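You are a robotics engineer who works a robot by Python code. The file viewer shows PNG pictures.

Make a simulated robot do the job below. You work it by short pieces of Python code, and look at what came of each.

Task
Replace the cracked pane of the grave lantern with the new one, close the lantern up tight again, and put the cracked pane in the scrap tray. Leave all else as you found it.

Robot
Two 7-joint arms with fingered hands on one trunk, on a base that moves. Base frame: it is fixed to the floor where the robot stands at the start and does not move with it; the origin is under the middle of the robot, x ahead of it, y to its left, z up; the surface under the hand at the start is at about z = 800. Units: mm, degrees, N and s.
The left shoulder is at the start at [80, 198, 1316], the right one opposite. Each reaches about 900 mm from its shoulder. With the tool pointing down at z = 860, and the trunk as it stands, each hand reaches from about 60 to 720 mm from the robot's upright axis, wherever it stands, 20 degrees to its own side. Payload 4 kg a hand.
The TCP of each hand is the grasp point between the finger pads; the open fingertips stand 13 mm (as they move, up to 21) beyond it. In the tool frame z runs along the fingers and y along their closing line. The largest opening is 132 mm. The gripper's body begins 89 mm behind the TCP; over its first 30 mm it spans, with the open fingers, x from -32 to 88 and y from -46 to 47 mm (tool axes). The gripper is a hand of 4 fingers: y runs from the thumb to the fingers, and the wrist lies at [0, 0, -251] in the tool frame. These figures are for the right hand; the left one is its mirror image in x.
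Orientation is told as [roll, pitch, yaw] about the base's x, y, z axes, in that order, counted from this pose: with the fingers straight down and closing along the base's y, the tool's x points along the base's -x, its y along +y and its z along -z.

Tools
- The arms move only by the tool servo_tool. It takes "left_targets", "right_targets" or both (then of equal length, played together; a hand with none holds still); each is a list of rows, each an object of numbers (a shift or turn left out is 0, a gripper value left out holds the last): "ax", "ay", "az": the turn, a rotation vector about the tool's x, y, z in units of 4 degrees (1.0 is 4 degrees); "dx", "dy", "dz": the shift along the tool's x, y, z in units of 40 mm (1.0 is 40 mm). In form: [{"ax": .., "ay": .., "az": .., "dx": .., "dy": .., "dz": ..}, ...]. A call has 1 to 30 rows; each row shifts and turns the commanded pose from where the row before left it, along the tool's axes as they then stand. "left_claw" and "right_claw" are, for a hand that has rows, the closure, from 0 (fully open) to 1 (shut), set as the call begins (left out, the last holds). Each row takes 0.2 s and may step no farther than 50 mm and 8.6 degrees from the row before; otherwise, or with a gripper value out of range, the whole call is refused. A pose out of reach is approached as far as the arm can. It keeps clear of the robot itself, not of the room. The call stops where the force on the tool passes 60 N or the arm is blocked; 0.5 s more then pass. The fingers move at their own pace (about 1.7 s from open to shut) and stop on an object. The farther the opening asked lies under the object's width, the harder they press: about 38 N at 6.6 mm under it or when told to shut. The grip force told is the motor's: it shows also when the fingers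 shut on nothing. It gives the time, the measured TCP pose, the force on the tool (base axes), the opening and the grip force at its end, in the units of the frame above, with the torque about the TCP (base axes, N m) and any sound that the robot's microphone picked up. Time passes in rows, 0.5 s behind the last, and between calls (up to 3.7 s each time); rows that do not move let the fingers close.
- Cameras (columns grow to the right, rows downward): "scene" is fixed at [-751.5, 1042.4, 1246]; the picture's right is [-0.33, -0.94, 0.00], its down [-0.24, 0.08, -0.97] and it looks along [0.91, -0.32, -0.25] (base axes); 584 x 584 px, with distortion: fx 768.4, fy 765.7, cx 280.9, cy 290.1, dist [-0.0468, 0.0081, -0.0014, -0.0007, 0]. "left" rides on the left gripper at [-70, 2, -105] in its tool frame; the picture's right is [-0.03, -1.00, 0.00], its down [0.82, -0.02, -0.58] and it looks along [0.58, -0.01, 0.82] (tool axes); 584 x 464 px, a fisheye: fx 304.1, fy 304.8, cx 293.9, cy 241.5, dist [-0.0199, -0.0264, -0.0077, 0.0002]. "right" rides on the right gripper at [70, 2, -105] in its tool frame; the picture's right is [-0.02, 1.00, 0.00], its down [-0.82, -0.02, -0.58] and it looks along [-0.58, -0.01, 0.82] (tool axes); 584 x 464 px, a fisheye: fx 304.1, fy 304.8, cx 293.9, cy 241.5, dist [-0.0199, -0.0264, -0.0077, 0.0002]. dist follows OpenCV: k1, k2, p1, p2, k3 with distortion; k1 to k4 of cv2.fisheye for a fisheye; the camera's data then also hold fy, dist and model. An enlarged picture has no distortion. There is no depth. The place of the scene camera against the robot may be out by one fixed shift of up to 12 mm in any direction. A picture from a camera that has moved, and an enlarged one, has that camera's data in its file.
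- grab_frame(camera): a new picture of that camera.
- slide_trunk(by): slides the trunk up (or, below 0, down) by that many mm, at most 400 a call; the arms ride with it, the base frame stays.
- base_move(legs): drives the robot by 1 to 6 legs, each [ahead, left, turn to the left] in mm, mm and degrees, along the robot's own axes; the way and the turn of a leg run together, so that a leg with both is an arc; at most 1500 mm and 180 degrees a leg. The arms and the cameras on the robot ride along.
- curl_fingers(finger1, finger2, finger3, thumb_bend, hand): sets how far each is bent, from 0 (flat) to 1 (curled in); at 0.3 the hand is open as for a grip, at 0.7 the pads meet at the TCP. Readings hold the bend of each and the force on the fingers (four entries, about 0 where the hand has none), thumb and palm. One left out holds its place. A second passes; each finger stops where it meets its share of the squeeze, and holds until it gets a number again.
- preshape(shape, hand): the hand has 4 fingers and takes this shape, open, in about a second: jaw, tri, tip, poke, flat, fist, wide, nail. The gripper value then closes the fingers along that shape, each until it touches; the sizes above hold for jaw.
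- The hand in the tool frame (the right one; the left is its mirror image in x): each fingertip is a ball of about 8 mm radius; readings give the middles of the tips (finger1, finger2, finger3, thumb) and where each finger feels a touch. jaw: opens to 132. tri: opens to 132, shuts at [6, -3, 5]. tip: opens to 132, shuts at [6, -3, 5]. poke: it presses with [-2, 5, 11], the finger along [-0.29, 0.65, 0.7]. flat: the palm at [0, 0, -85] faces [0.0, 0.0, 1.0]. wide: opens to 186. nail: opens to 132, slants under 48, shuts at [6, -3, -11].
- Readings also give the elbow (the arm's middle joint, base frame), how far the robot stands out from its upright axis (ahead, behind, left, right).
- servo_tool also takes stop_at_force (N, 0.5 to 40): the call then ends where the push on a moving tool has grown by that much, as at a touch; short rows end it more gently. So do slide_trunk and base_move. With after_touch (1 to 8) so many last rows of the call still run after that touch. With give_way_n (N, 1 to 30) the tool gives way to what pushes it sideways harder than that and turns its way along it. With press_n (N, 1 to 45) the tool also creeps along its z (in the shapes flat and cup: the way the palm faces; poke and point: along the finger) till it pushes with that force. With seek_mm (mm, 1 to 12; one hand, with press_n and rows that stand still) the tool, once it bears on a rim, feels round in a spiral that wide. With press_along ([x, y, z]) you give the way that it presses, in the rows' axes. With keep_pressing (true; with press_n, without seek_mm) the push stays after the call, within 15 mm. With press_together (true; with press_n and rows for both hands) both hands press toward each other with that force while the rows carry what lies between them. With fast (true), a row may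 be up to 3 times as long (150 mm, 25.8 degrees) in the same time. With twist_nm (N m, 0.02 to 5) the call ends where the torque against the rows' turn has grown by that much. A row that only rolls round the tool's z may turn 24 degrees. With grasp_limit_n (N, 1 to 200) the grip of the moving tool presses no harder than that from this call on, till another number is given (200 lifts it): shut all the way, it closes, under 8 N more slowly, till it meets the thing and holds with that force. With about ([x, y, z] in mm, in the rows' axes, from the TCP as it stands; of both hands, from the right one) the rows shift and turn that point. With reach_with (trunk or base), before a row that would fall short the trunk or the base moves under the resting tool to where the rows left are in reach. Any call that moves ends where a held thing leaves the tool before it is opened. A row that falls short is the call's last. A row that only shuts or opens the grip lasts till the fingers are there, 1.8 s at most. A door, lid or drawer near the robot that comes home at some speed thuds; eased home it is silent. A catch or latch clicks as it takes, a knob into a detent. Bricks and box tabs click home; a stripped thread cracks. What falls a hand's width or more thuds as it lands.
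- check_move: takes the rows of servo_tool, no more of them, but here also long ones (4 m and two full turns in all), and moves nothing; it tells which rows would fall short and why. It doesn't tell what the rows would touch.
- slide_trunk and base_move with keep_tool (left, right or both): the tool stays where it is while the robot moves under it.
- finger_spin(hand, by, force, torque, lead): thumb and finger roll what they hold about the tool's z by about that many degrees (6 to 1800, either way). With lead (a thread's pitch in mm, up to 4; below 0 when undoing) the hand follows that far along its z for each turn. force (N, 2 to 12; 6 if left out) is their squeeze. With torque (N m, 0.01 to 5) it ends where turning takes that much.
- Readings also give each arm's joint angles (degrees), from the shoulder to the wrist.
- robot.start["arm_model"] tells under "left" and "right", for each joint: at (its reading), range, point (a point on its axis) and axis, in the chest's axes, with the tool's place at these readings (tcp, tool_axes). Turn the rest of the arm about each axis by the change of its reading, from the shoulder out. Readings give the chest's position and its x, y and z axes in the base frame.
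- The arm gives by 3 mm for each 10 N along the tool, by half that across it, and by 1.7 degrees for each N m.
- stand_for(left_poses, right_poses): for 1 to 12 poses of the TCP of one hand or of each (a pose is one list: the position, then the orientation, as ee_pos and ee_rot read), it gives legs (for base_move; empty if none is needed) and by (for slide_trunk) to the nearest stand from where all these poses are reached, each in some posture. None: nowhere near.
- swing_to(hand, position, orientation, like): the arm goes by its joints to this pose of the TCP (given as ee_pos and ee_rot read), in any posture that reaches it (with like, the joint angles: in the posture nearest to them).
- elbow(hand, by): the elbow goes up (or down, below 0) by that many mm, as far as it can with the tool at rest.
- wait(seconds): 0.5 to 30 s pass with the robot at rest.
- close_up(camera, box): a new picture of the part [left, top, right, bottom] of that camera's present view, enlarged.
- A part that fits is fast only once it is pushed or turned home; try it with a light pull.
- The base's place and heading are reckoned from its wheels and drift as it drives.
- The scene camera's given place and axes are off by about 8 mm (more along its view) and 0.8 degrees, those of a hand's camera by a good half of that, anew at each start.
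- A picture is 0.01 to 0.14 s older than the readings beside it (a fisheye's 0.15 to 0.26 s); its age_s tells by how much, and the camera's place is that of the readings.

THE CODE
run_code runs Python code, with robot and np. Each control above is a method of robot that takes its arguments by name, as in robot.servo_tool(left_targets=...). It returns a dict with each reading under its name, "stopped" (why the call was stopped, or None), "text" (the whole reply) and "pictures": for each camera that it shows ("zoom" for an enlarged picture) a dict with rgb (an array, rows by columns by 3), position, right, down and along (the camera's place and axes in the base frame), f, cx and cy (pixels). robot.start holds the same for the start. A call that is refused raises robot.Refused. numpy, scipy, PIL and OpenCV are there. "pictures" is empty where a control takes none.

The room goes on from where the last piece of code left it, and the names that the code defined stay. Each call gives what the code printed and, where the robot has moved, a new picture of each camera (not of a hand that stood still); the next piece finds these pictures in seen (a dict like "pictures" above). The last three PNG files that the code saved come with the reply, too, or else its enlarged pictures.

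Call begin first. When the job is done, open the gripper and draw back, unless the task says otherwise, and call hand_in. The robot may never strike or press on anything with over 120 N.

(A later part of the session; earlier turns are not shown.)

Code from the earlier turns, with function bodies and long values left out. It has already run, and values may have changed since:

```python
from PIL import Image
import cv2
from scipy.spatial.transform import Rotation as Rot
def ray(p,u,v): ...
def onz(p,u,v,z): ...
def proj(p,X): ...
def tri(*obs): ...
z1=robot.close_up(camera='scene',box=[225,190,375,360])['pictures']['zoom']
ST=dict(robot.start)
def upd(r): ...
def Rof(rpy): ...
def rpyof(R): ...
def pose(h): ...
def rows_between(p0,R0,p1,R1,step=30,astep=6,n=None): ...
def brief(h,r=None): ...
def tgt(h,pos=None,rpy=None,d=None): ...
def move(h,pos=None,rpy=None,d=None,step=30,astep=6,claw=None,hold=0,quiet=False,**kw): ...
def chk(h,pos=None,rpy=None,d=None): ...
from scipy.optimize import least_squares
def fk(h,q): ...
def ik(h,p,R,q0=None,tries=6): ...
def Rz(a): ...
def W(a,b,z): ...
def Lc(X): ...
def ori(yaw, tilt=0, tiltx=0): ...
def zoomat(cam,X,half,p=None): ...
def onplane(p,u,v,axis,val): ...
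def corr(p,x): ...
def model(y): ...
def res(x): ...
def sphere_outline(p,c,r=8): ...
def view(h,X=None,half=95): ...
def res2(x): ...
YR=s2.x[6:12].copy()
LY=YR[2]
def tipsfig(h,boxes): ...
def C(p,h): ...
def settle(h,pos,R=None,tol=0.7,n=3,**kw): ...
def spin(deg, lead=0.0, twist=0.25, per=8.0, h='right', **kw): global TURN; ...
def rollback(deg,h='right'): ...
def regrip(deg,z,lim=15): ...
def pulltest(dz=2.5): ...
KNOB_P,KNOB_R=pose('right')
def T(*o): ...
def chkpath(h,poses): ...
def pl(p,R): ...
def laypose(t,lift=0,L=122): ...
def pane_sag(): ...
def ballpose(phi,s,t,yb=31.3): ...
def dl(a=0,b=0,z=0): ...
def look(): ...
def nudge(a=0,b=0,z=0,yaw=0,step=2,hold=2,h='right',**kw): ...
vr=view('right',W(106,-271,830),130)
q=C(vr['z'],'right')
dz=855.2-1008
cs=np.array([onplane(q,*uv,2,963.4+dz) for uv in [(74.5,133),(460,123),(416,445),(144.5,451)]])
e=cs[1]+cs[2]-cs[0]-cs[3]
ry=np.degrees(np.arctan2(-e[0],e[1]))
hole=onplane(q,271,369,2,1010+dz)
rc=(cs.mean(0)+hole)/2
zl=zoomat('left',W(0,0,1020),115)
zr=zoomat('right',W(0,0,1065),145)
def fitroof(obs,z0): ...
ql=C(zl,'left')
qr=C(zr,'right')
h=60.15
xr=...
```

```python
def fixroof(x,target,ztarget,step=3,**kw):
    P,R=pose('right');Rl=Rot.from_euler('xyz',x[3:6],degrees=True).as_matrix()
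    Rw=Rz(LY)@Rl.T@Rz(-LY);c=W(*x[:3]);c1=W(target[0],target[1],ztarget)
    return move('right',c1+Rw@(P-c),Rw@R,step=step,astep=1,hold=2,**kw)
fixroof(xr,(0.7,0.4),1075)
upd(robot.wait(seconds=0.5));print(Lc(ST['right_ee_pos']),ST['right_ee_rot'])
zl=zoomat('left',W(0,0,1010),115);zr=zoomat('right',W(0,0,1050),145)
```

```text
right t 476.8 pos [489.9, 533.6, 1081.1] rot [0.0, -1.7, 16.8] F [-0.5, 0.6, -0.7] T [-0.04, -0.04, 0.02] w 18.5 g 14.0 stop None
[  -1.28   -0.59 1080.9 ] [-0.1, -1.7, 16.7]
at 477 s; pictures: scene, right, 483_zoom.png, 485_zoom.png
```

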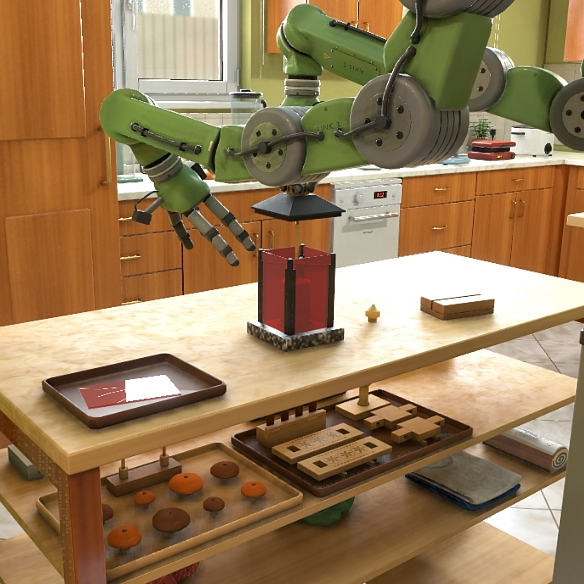

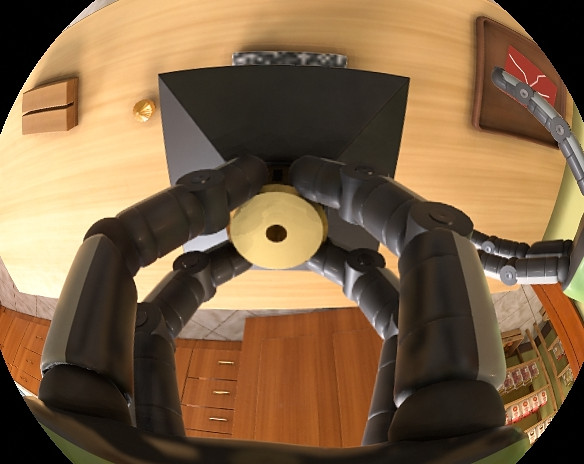

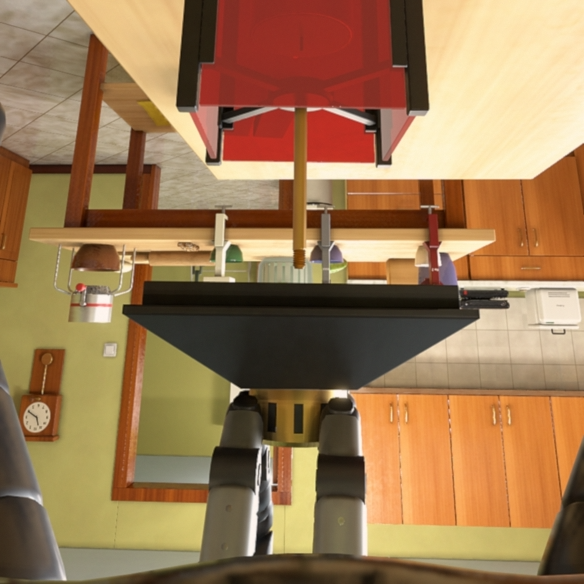

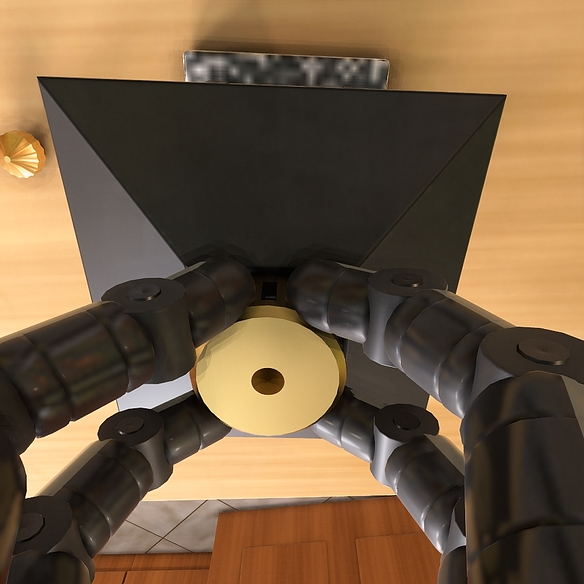

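```python
ql=C(zl,'left');qr=C(zr,'right')
xr=fitroof([(qr,(-h,-h,963.4),(37,76.5)),(qr,(-h,h,963.4),(506.5,94.5)),(qr,(0,0,1010),(267.5,381)),
 (ql,(-h,h,963.4),(122.5,314)),(ql,(h,h,963.4),(479,318)),(ql,(-55,55,953.5),(143.5,281)),(ql,(55,55,953.5),(458,286))],1075)
print('rod tip',onplane(ql,298.5,269,1,0))
da=np.clip(0.8-xr[0],-2,2);db=np.clip(0.4-xr[1],-2,2);print(da,db)
r=nudge(da,db,-20,step=3,hold=1,stop_at_force=2)
if not r['stopped']:
    r=nudge(0,0,-35,step=1.5,hold=3,stop_at_force=2)
print(Lc(ST['right_ee_pos']),ST.get('right_mean force'))
zl=zoomat('left',W(0,0,985),100);zr=zoomat('right',ST['right_ee_pos'],60)
```

```text
roof [   1.74   -1.03 1074.9     0.37    0.17    0.63] res [-0.2 -0.2  0.9 -1.6 -1.1  0.9 -0.5 -2.   1.4 -0.9  0.4  1.1  1.1  0.7]
rod tip [   0.55    0.   1019.58]
-0.9449413846464618 1.4250403069291067
right t 479.1 pos [489.0, 536.0, 1060.4] rot [-0.1, -1.7, 16.7] F [0.0, -0.2, -2.5] T [0.02, 0.01, 0.0] w 18.5 g 13.7 stop None
right t 484.7 pos [489.4, 535.8, 1023.6] rot [-0.1, -1.7, 16.7] F [0.3, -0.4, -1.5] T [0.01, -0.01, 0.0] w 18.4 g 14.1 stop None
[  -1.41    1.4  1023.6 ] [0.09, -0.36, -1.52]
at 485 s; pictures: scene, right, 490_zoom.png, 492_zoom.png
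```

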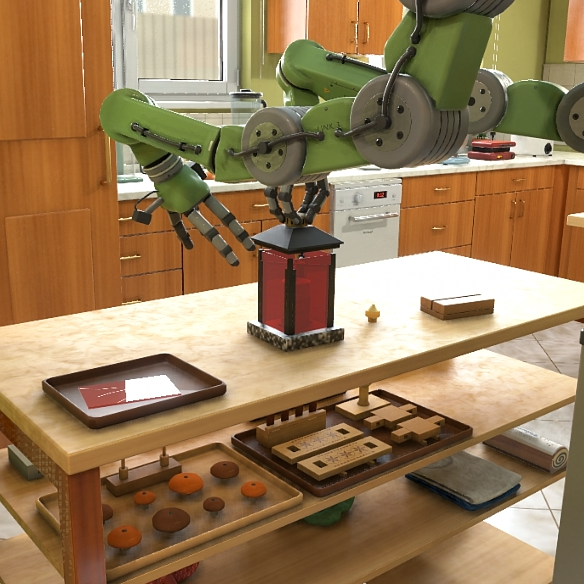

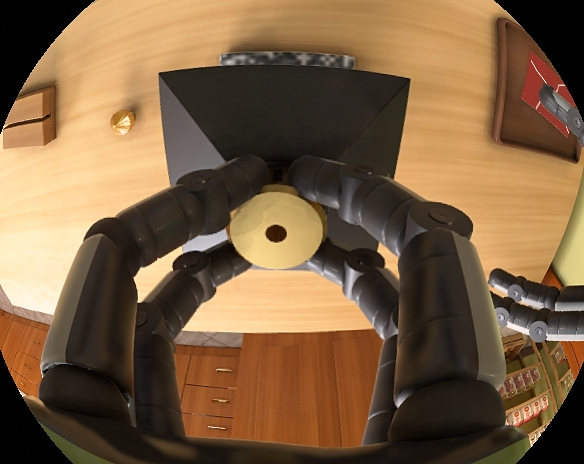

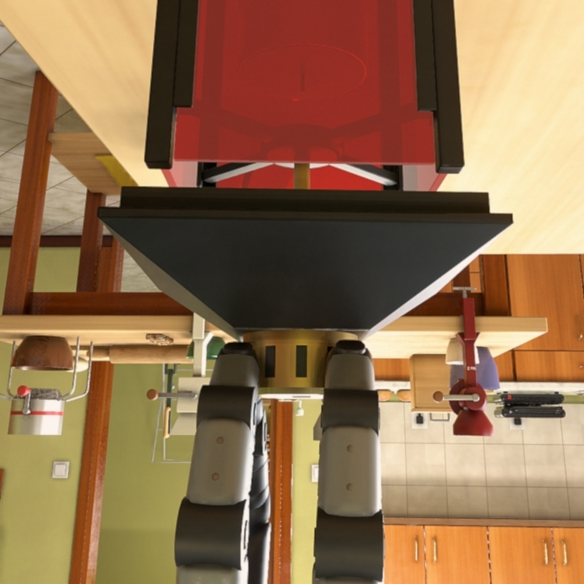

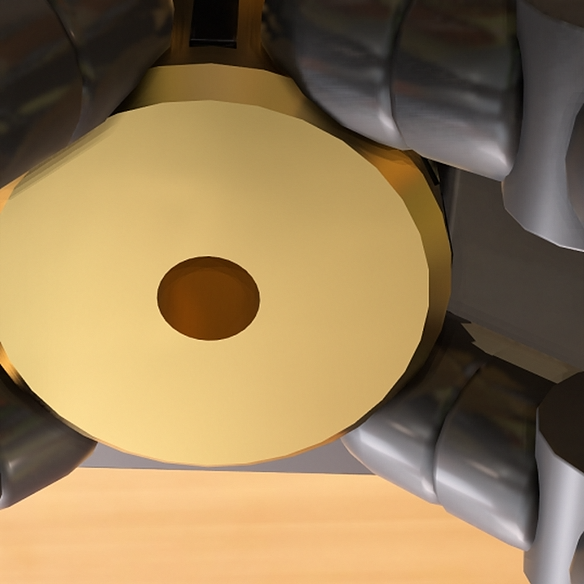

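```python
r=nudge(0,0,-22,yaw=-0.4,step=1,hold=0,stop_at_force=3.5)
upd(robot.wait(seconds=0.6));print(Lc(ST['right_ee_pos']),ST.get('right_mean force'))
zl=zoomat('left',W(0,0,985),100);zr=zoomat('right',ST['right_ee_pos'],60)
q=C(zl,'left')
```

```text
right t 489.5 pos [490.1, 537.5, 1005.7] rot [0.1, -1.7, 16.2] F [1.7, -2.4, 0.5] T [0.0, -0.04, 0.04] w 18.5 g 13.8 stop stopped in row 21 (right hand): the force on the tool changed by as much as was asked; the commanded pose now lies on the row's line, as far along as the tool got
[  -0.3     2.98 1005.7 ] [0.68, -1.98, -0.34]
at 490 s; pictures: scene, right, 497_zoom.png, 499_zoom.png
```

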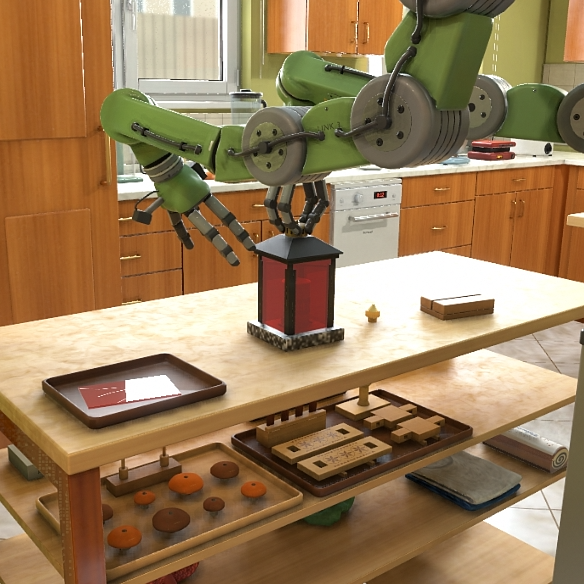

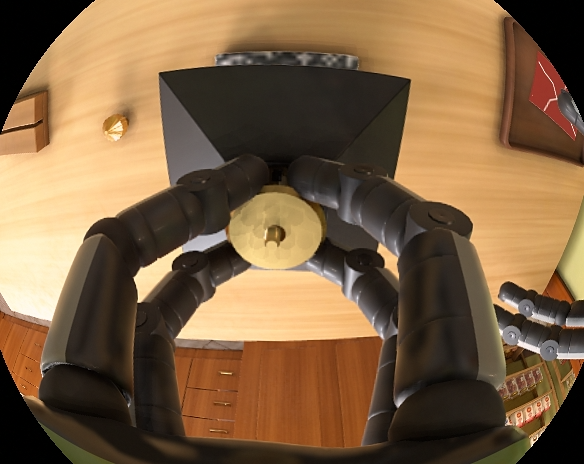

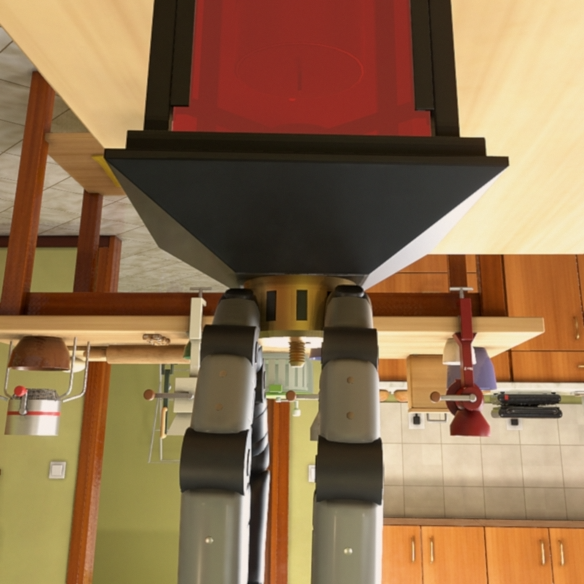

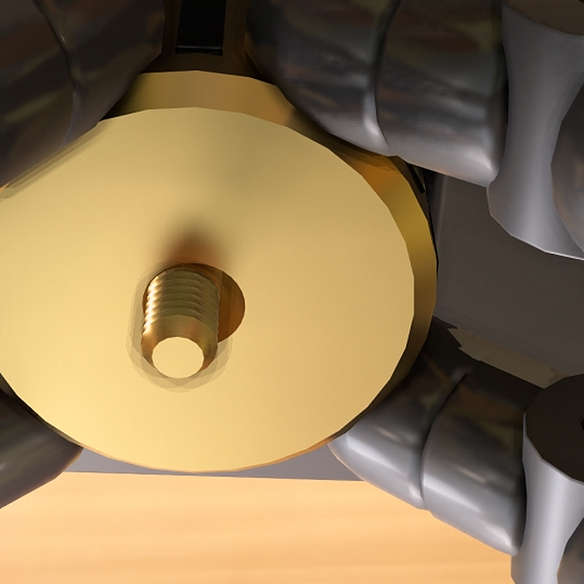

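```python
r=nudge(0,-1.6,-0.5,hold=3);print(ST['right_mean force'])
move('right',claw=0.75,hold=4)
move('right',claw=0.5,hold=4)
r=nudge(0,0,60,step=10,hold=0)
move('right',W(0,0,1110),ori(0),step=20,hold=1)
vq=view('right',W(0,0,965),120)
im=vq['z']['rgb'].copy()
for uv in proj(C(vq['z'],'right'),model(YR)[:4]): cv2.circle(im,tuple(int(round(c)) for c in uv),4,(0,255,0),1)
zl=zoomat('left',W(0,0,985),100)
im2=zl['rgb'].copy()
for uv in proj(C(zl,'left'),model(YR)[:4]): cv2.circle(im2,tuple(int(round(c)) for c in uv),4,(0,255,0),1)
Image.fromarray(np.hstack([im,im2])).save('a.png')
zs=robot.close_up(camera='scene',box=[225,190,375,360])['pictures']['zoom']
Image.fromarray(np.hstack([z1['rgb'],zs['rgb']])).save('b.png')
```

```text
right t 491.0 pos [491.0, 535.2, 1005.3] rot [0.1, -1.7, 16.2] F [-0.7, -0.7, 0.4] T [0.04, -0.04, 0.01] w 18.5 g 14.1 stop None
[0.28, 0.23, -0.39]
right t 492.8 pos [490.3, 534.8, 1004.3] rot [0.1, -1.7, 16.3] F [1.6, -0.7, -0.2] T [0.01, 0.0, 0.01] w 32.4 g 0.0 stop None
right t 494.6 pos [490.4, 534.8, 1004.3] rot [0.1, -1.7, 16.3] F [-0.4, -0.7, 0.8] T [0.03, -0.01, -0.03] w 65.1 g 0.2 stop None
right t 496.3 pos [491.0, 534.1, 1066.1] rot [0.0, -1.7, 16.3] F [0.2, 0.2, -0.2] T [-0.01, 0.02, 0.02] w 65.2 g 0.0 stop None
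right t 497.5 pos [491.1, 534.9, 1109.2] rot [0.1, -0.2, 13.7] F [0.4, 0.7, 1.1] T [-0.01, 0.03, 0.01] w 65.2 g 0.0 stop None
at 498 s; pictures: scene, right, a.png, b.png
```

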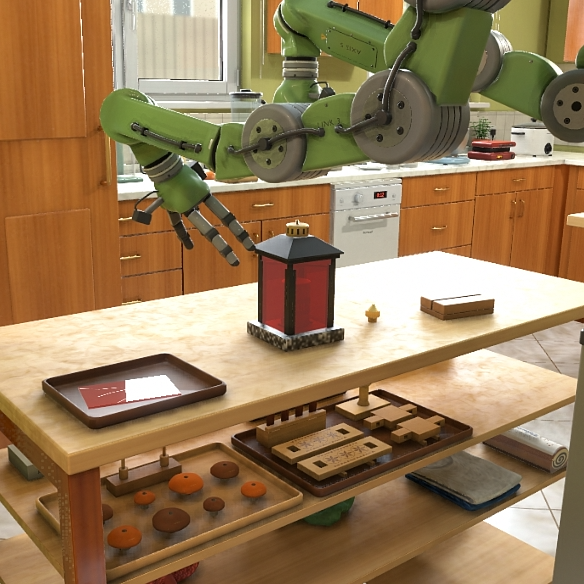

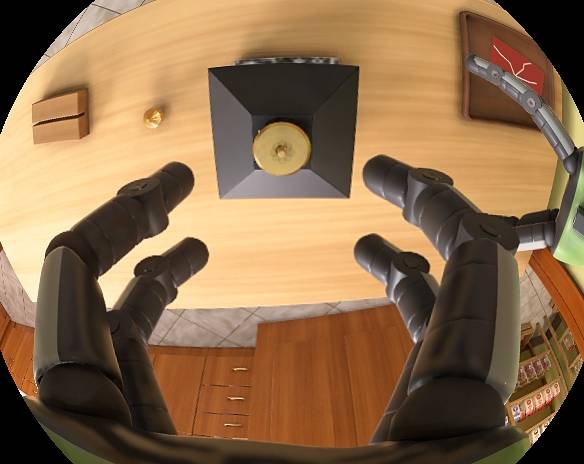

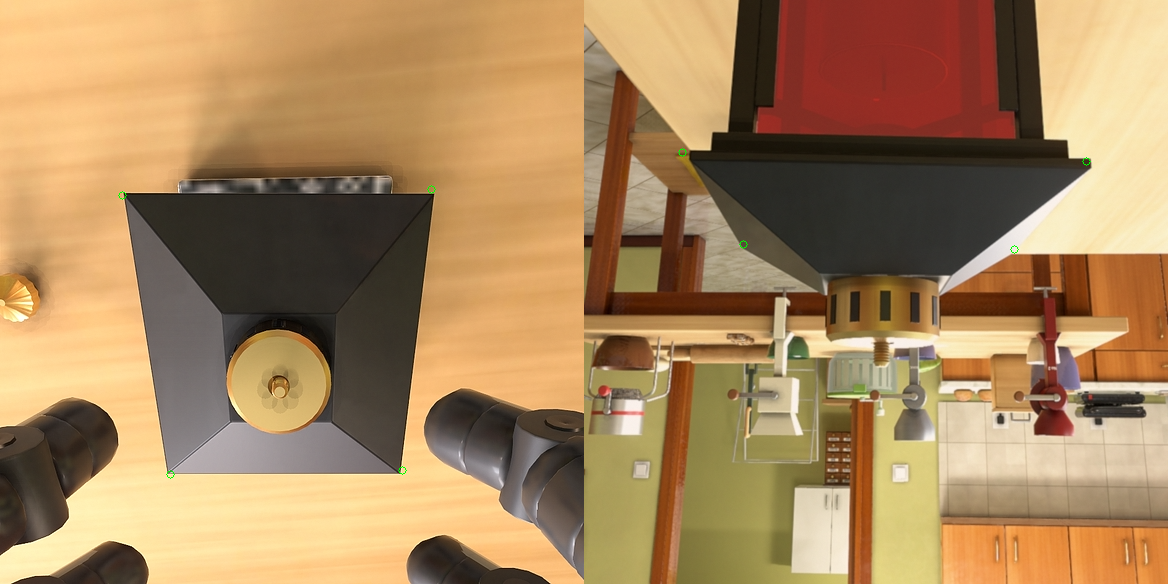

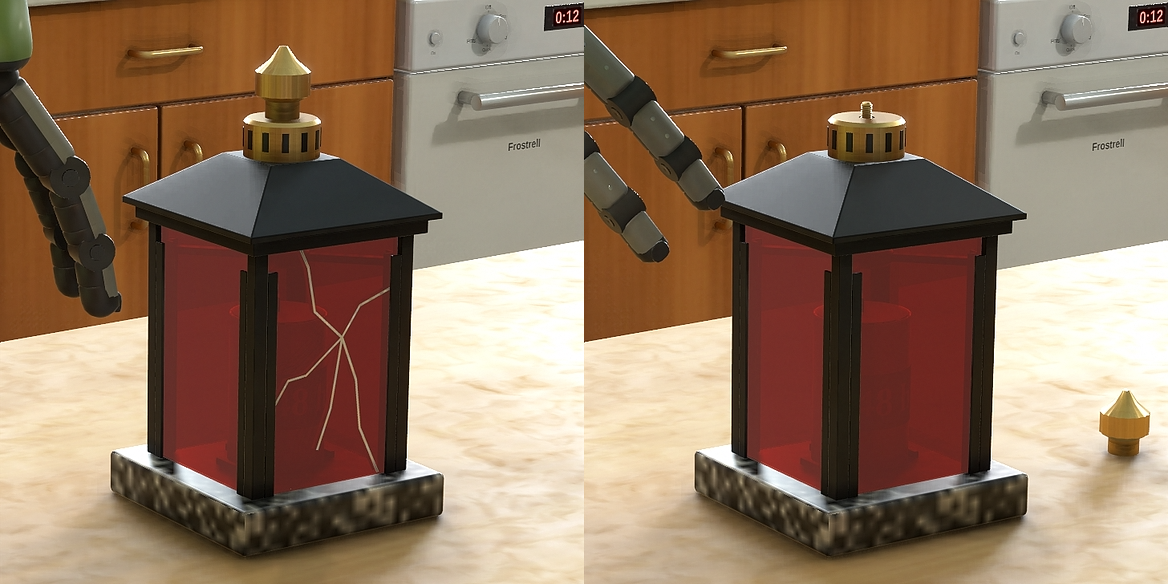

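```python
move('right',W(0,-185,1080),ori(0),step=25,claw=0.6)
move('right',W(-1,-185,875),ori(0),step=25,hold=1)
vk=view('right',W(-1,-185,830),55)
print(Lc(KNOB_P))
```

```text
right t 500.6 pos [534.7, 356.3, 1080.1] rot [-0.1, 0.1, 13.6] F [0.2, -0.5, 0.2] T [0.01, 0.02, -0.01] w 51.9 g 0.1 stop None
right t 503.0 pos [534.2, 353.6, 876.2] rot [-0.1, 0.0, 14.2] F [1.1, -0.5, 0.7] T [-0.01, 0.03, 0.03] w 51.9 g 0.1 stop None
[  -1.44 -184.39  824.4 ]
at 503 s; pictures: scene, right, 517_zoom.png
```

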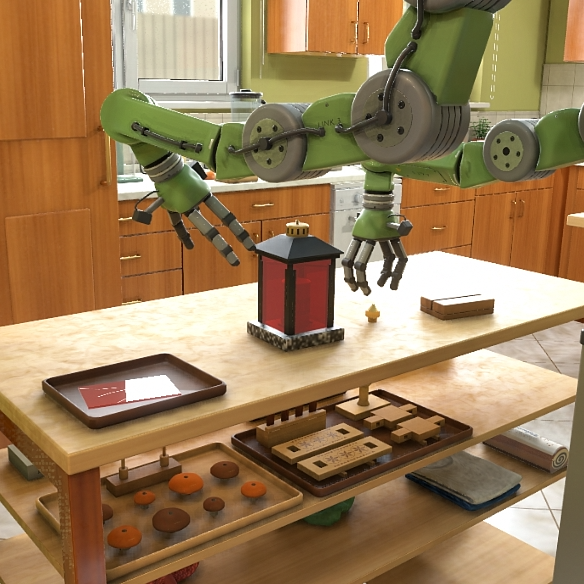

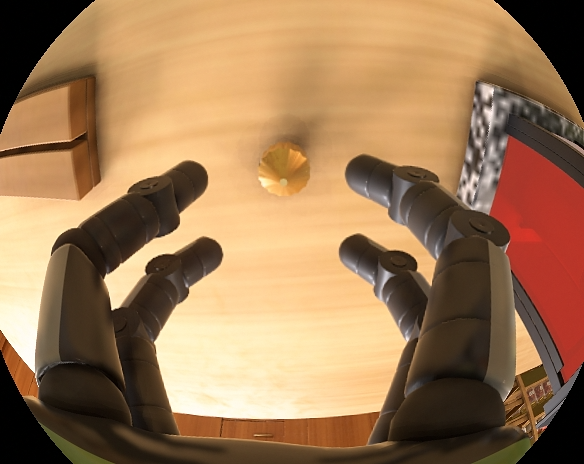

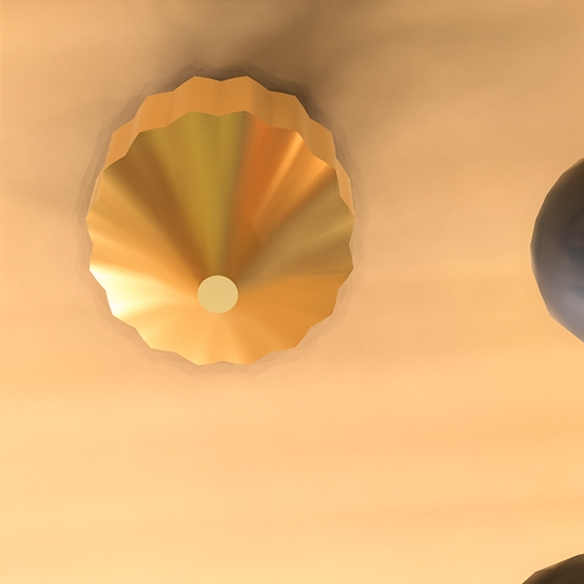

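```python
k=onplane(C(vk['z'],'right'),218,294,2,801.5+38.5);print(k)
move('right',W(k[0],k[1],845),ori(0),step=10,hold=1)
move('right',W(k[0],k[1],824.3),ori(0),step=4,hold=2,stop_at_force=3);print(Lc(ST['right_ee_pos']))
zr=zoomat('right',ST['right_ee_pos'],90)
```

```text
[  -2.67 -186.21  840.  ]
right t 504.6 pos [533.4, 352.9, 844.6] rot [-0.1, 0.3, 13.7] F [0.4, 0.5, -0.6] T [0.01, -0.02, 0.0] w 51.9 g 0.0 stop None
right t 506.4 pos [533.4, 353.8, 823.7] rot [0.2, -0.4, 14.2] F [-0.4, 0.2, -1.0] T [-0.02, -0.01, 0.02] w 51.9 g 0.0 stop None
[  -2.21 -185.84  823.7 ]
at 506 s; pictures: scene, right, 522_zoom.png
```

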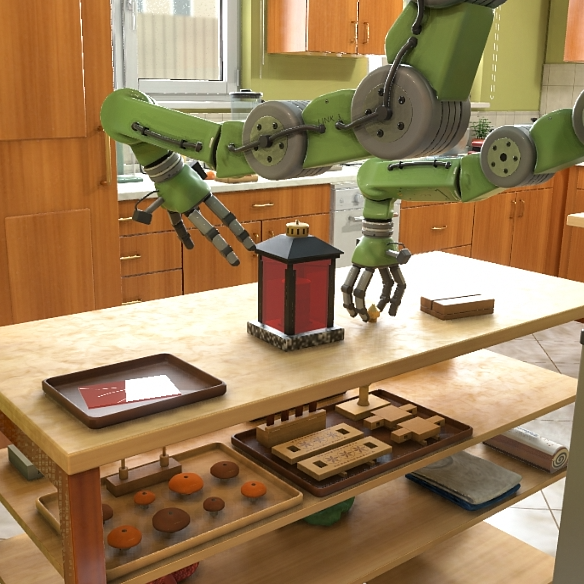

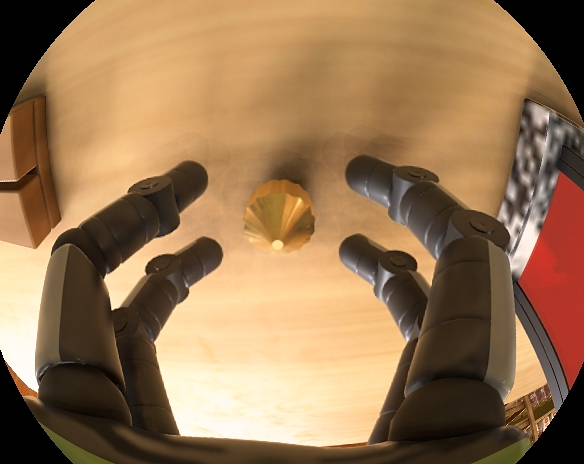

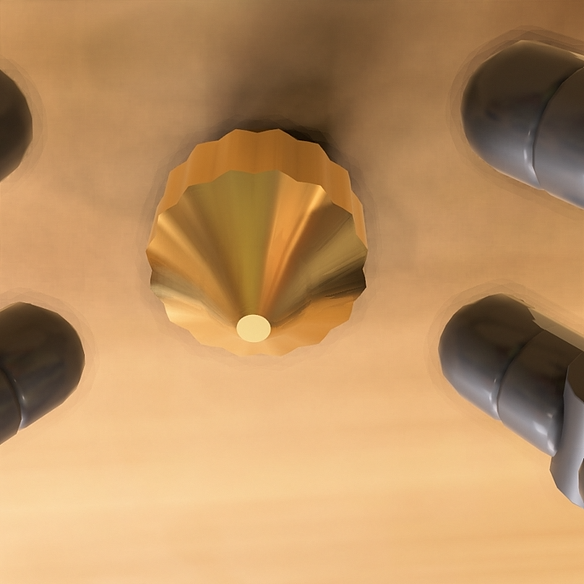

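```python
move('right',claw=0.85,hold=4,grasp_limit_n=7)
move('right',claw=1.0,hold=10,grasp_limit_n=7);print(ST['right_fingertips'],ST['right_finger forces'])
move('right',claw=1.0,hold=8,grasp_limit_n=15);print(ST['right_fingertips'],ST['right_finger forces'])
r=nudge(0,0,20,step=4,hold=3);print(ST['right_mean force'])
zr=zoomat('right',ST['right_ee_pos'],90)
zs=robot.close_up(camera='scene',box=[325,245,422,342])
```

```text
right t 508.4 pos [533.3, 353.8, 823.8] rot [0.2, -0.4, 14.2] F [0.5, 0.1, 0.1] T [-0.01, 0.02, 0.01] w 18.3 g 0.0 stop None
right t 511.4 pos [533.3, 353.8, 823.6] rot [0.2, -0.4, 14.2] F [0.8, 0.8, 0.5] T [0.0, -0.01, -0.04] w 0.1 g 6.8 stop None
[[17.8, 7.5, 4.7], [-18.8, 6.3, 5.0], [-18.4, -6.2, 4.8], [18.9, -3.7, 5.4]] [7.6, 7.2, 7.3, 0.0, 0.0, 0.1]
right t 513.3 pos [533.3, 353.8, 823.6] rot [0.2, -0.4, 14.2] F [-0.5, 0.1, -0.4] T [0.01, 0.03, 0.0] w 0.1 g 15.3 stop None
[[18.7, 6.9, 3.9], [-17.7, 5.1, 3.9], [-17.8, -4.7, 4.1], [18.4, -3.2, 4.4]] [0.0, 0.0, 0.0, 0.0, 0.0, 0.0]
right t 515.0 pos [533.7, 354.0, 843.9] rot [0.2, -0.4, 14.2] F [-0.3, 0.2, -0.3] T [-0.06, 0.0, 0.0] w 0.1 g 15.0 stop None
[-0.07, -0.23, -0.72]
at 515 s; pictures: scene, right, 529_zoom.png, 530_zoom.png
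```

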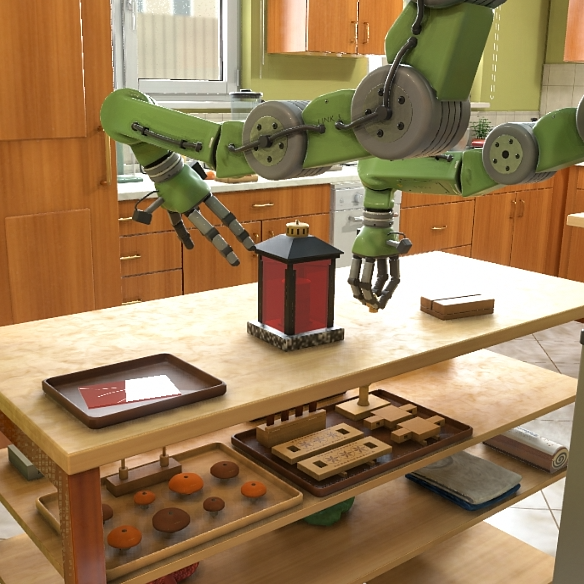

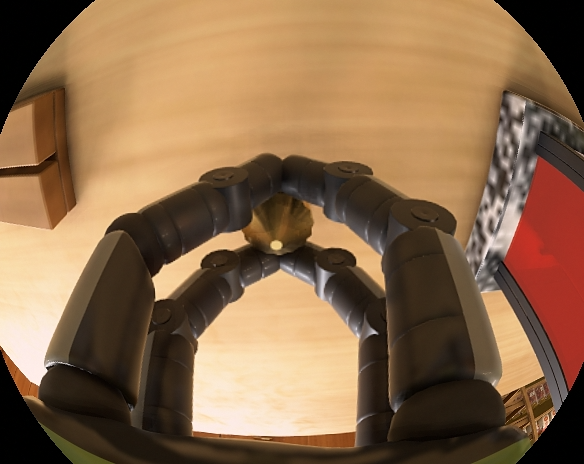

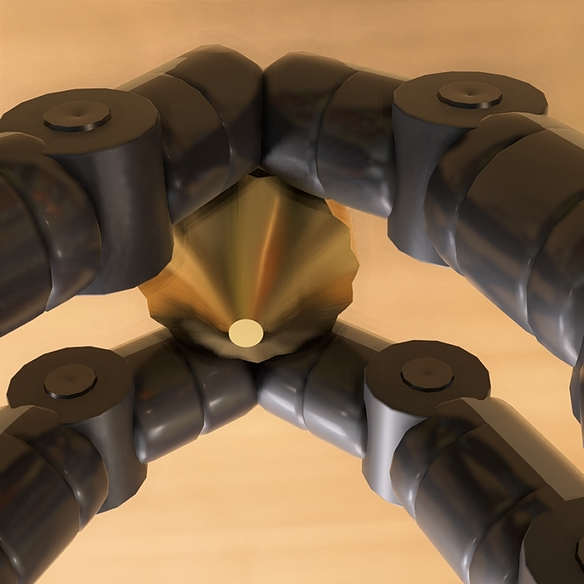

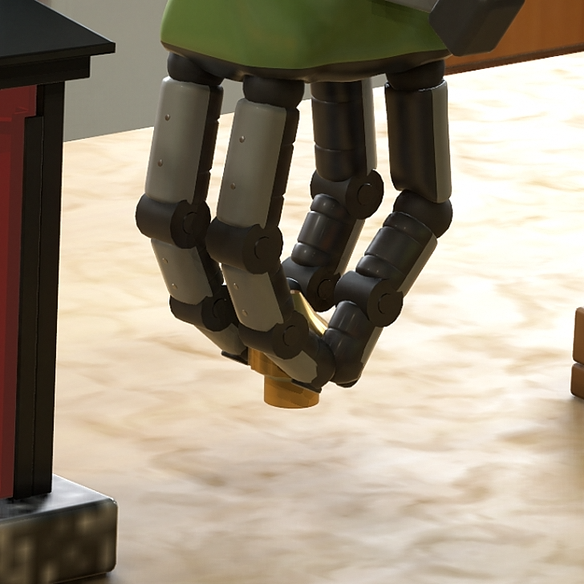

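```python
move('right',W(0,-185,1075),ori(0),step=22)
move('right',W(0,0,1052),ori(50),step=15,astep=6,hold=1)
upd(robot.wait(seconds=0.5));k1=(pose('right'),zoomat('left',W(0,0,1028),48),robot.close_up(camera='scene',box=[265,185,329,249])['pictures']['zoom'])
r=upd(robot.servo_tool(right_targets=[dict(az=-90/12/4)]*12+[{}]));brief('right',r)
upd(robot.wait(seconds=0.5));k2=(pose('right'),zoomat('left',W(0,0,1028),48),robot.close_up(camera='scene',box=[265,185,329,249])['pictures']['zoom'])
print(Lc(k1[0][0]),Lc(k2[0][0]),ST['right_ee_rot'],ST['right_joint angles'])
Image.fromarray(np.hstack([k1[1]['rgb'],k2[1]['rgb']])).save('a.png');Image.fromarray(np.hstack([k1[2]['rgb'],k2[2]['rgb']])).save('b.png')
```

```text
right t 517.6 pos [536.2, 356.4, 1076.0] rot [0.0, -0.2, 13.6] F [-0.3, 0.3, -0.1] T [-0.02, 0.03, 0.01] w 0.1 g 14.9 stop None
right t 521.5 pos [489.6, 534.4, 1052.8] rot [0.2, 0.1, 63.9] F [0.0, -0.4, -0.3] T [0.0, 0.02, 0.02] w 0.1 g 15.8 stop None
right t 525.1 pos [490.3, 534.5, 1051.6] rot [0.3, 0.0, 153.9] F [-0.6, 0.5, -0.6] T [-0.01, -0.01, 0.02] w 0.1 g 15.6 stop None
[  -1.48   -0.13 1052.9 ] [  -0.7    -0.32 1051.6 ] [0.3, 0.0, 153.9] [-22.5, 24.6, 50.6, 38.2, 61.8, -150.0, -143.2]
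at 526 s; pictures: scene, right, a.png, b.png
```

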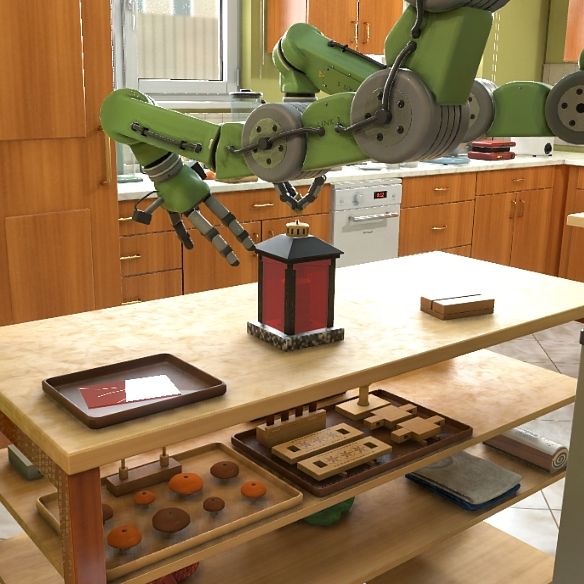

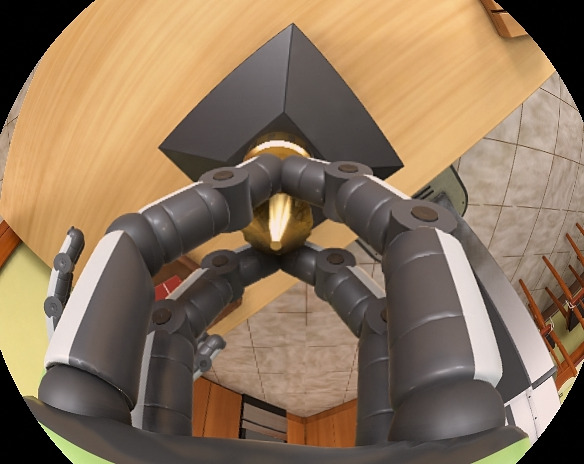

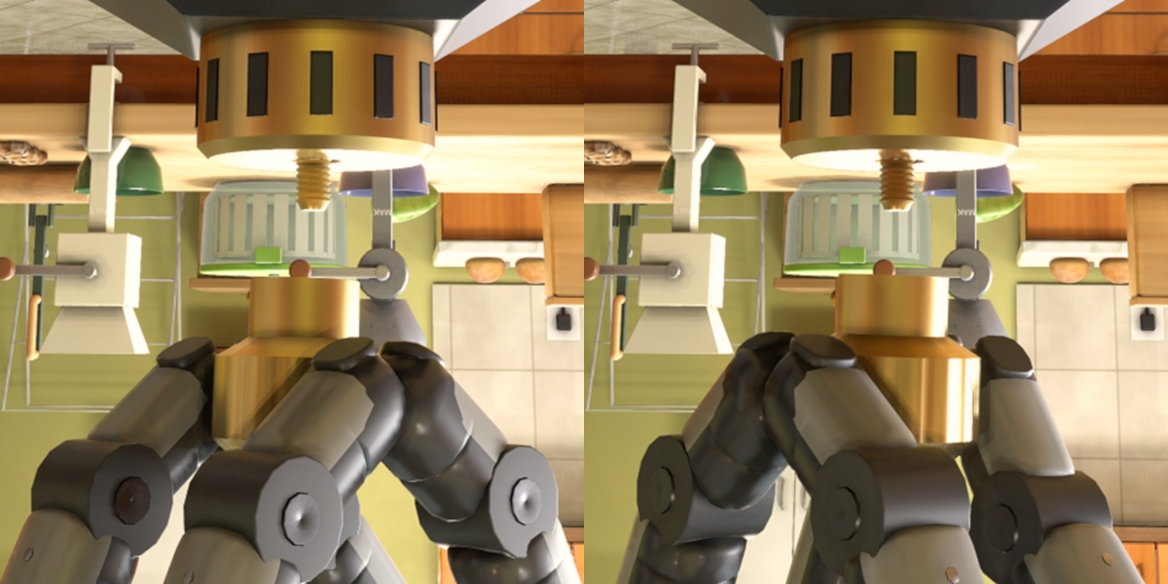

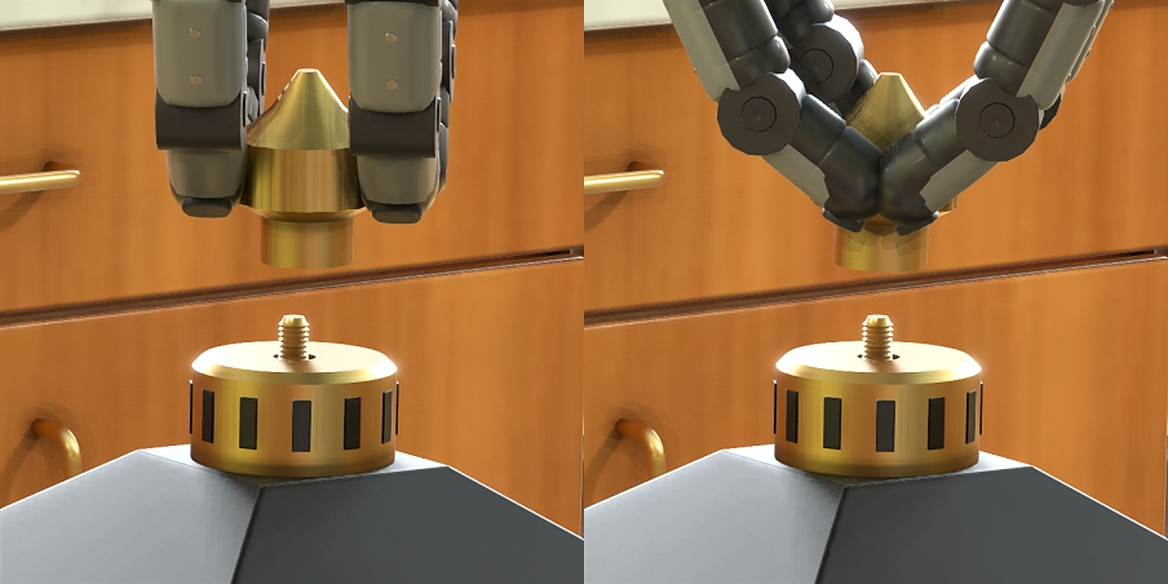

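```python
def klook():
    upd(robot.wait(seconds=0.5));a=zoomat('left',W(0,0,1020),48);b=robot.close_up(camera='scene',box=[265,185,329,249])['pictures']['zoom']
    Image.fromarray(np.hstack([a['rgb'],b['rgb']])).save('a.png');print(Lc(ST['right_ee_pos']),ST['right_ee_rot'],ST['right_mean force'])
r=nudge(0.65,0.6,-7,step=2,hold=2,stop_at_force=2)
klook()
```

```text
right t 526.9 pos [491.1, 534.2, 1044.3] rot [0.3, -0.1, 153.8] F [-0.1, -0.2, 0.3] T [-0.01, 0.0, 0.02] w 0.1 g 14.9 stop None
[  -0.17   -0.66 1044.5 ] [0.3, 0.0, 153.8] [-0.11, -0.14, -0.6]
at 527 s; pictures: scene, right, a.png
```

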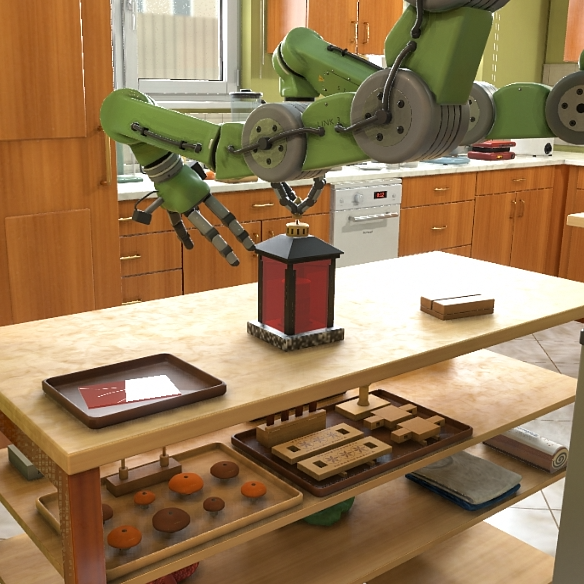

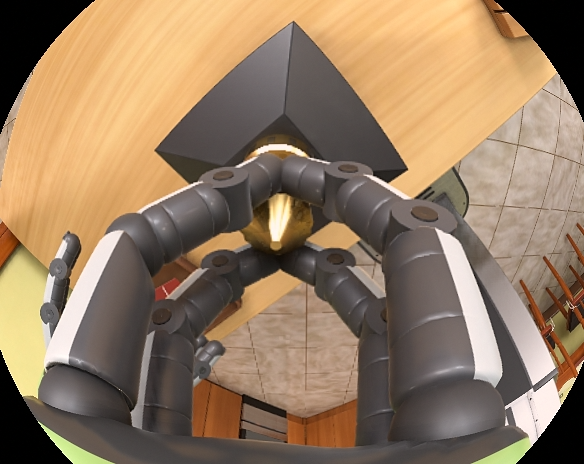

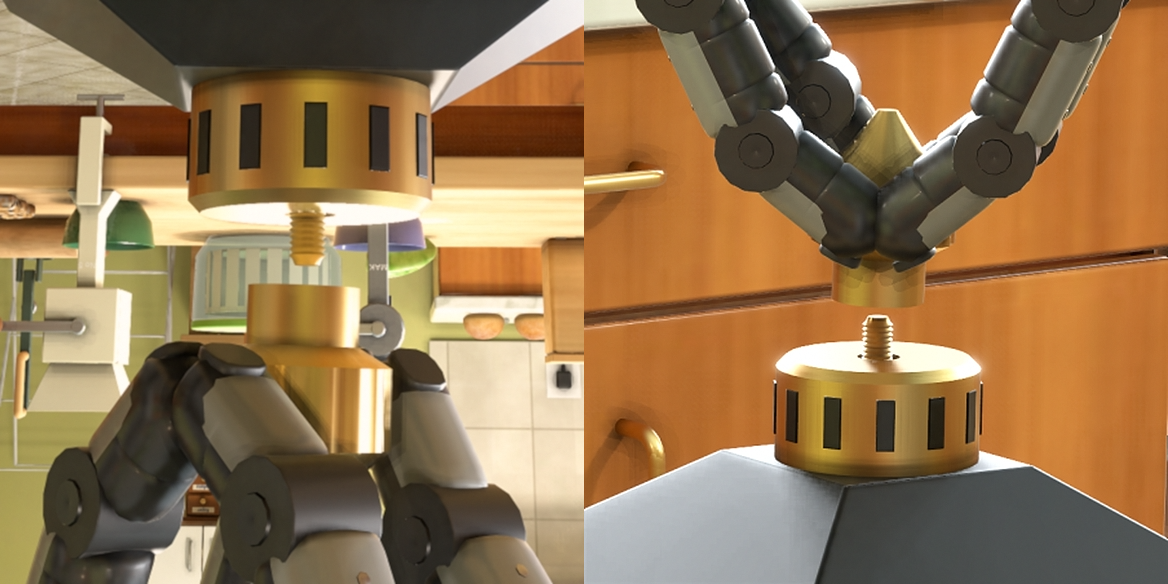

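```python
nudge(0.6,0,-0.5,hold=1)
r=nudge(0,0,-11,step=0.8,hold=0,stop_at_force=2.5)
klook()
```

```text
right t 527.9 pos [491.0, 536.2, 1045.4] rot [0.3, 0.0, 153.9] F [-0.1, 0.1, -0.7] T [0.0, 0.01, -0.03] w 0.1 g 15.1 stop None
right t 530.4 pos [491.4, 535.0, 1036.2] rot [0.3, -0.1, 153.8] F [2.1, 1.2, -0.8] T [-0.01, 0.01, 0.0] w 0.1 g 14.8 stop stopped in row 10 (right hand): the force on the tool changed by as much as was asked; the commanded pose now lies on the row's line, as far along as the tool got
[   0.34    0.14 1036.2 ] [0.3, -0.1, 153.8] [1.75, 0.13, -0.3]
at 531 s; pictures: scene, right, a.png
```

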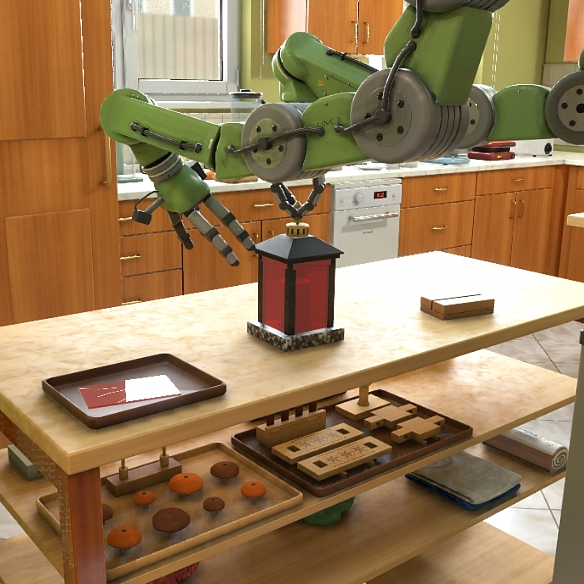

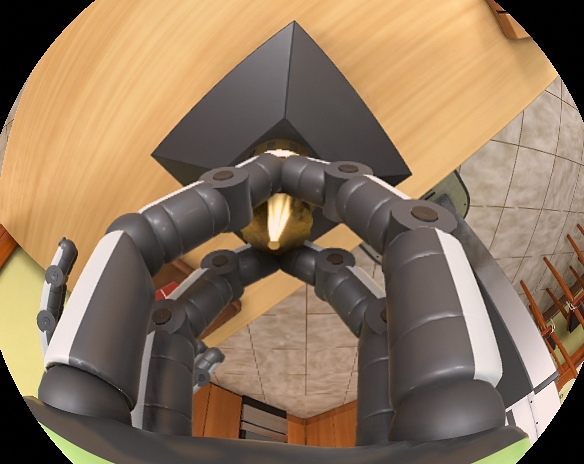

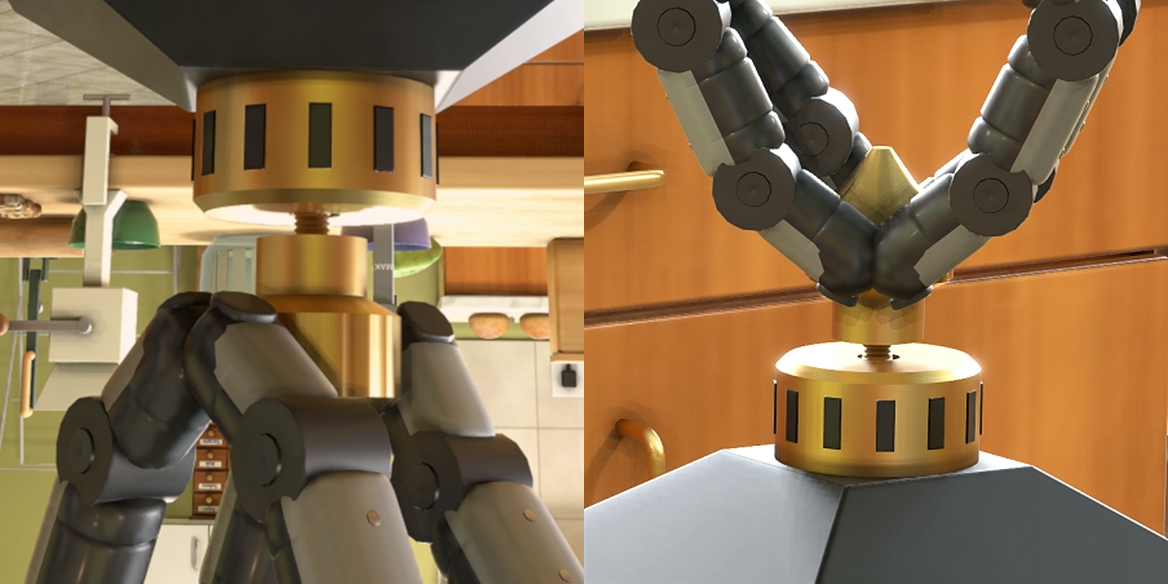

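```python
r=nudge(0.4,0,-1.5,hold=3);print(ST['right_mean force'])
TURN=0
r=spin(-298,lead=1.2,twist=0.15);print(ST['right_mean force'])
f=pulltest(3.0)
klook()
```

```text
right t 531.7 pos [491.7, 535.2, 1036.0] rot [0.3, -0.1, 153.8] F [-1.9, -1.7, 1.1] T [0.0, -0.02, 0.01] w 0.1 g 14.6 stop None
[-1.13, -0.55, 1.53]
right t 536.2 pos [493.1, 534.8, 1037.6] rot [-0.1, 0.1, -3.1] F [2.2, 1.5, -0.3] T [0.0, -0.04, 0.03] w 0.1 g 15.2 stop None
right t 540.3 pos [490.9, 533.4, 1036.8] rot [0.0, -0.5, -144.1] F [2.6, 0.4, -0.8] T [-0.02, 0.0, 0.02] w 0.1 g 15.3 stop None
TURN -298 j7 136.5 [30.0, -340.0]
[2.02, 0.56, -0.31]
pull [0.62, -1.33, -4.36] [491.0, 533.5, 1037.1]
[  -0.41   -1.22 1037.2 ] [0.0, -0.6, -144.0] [0.0, -1.93, -4.77]
at 542 s; pictures: scene, right, a.png
```

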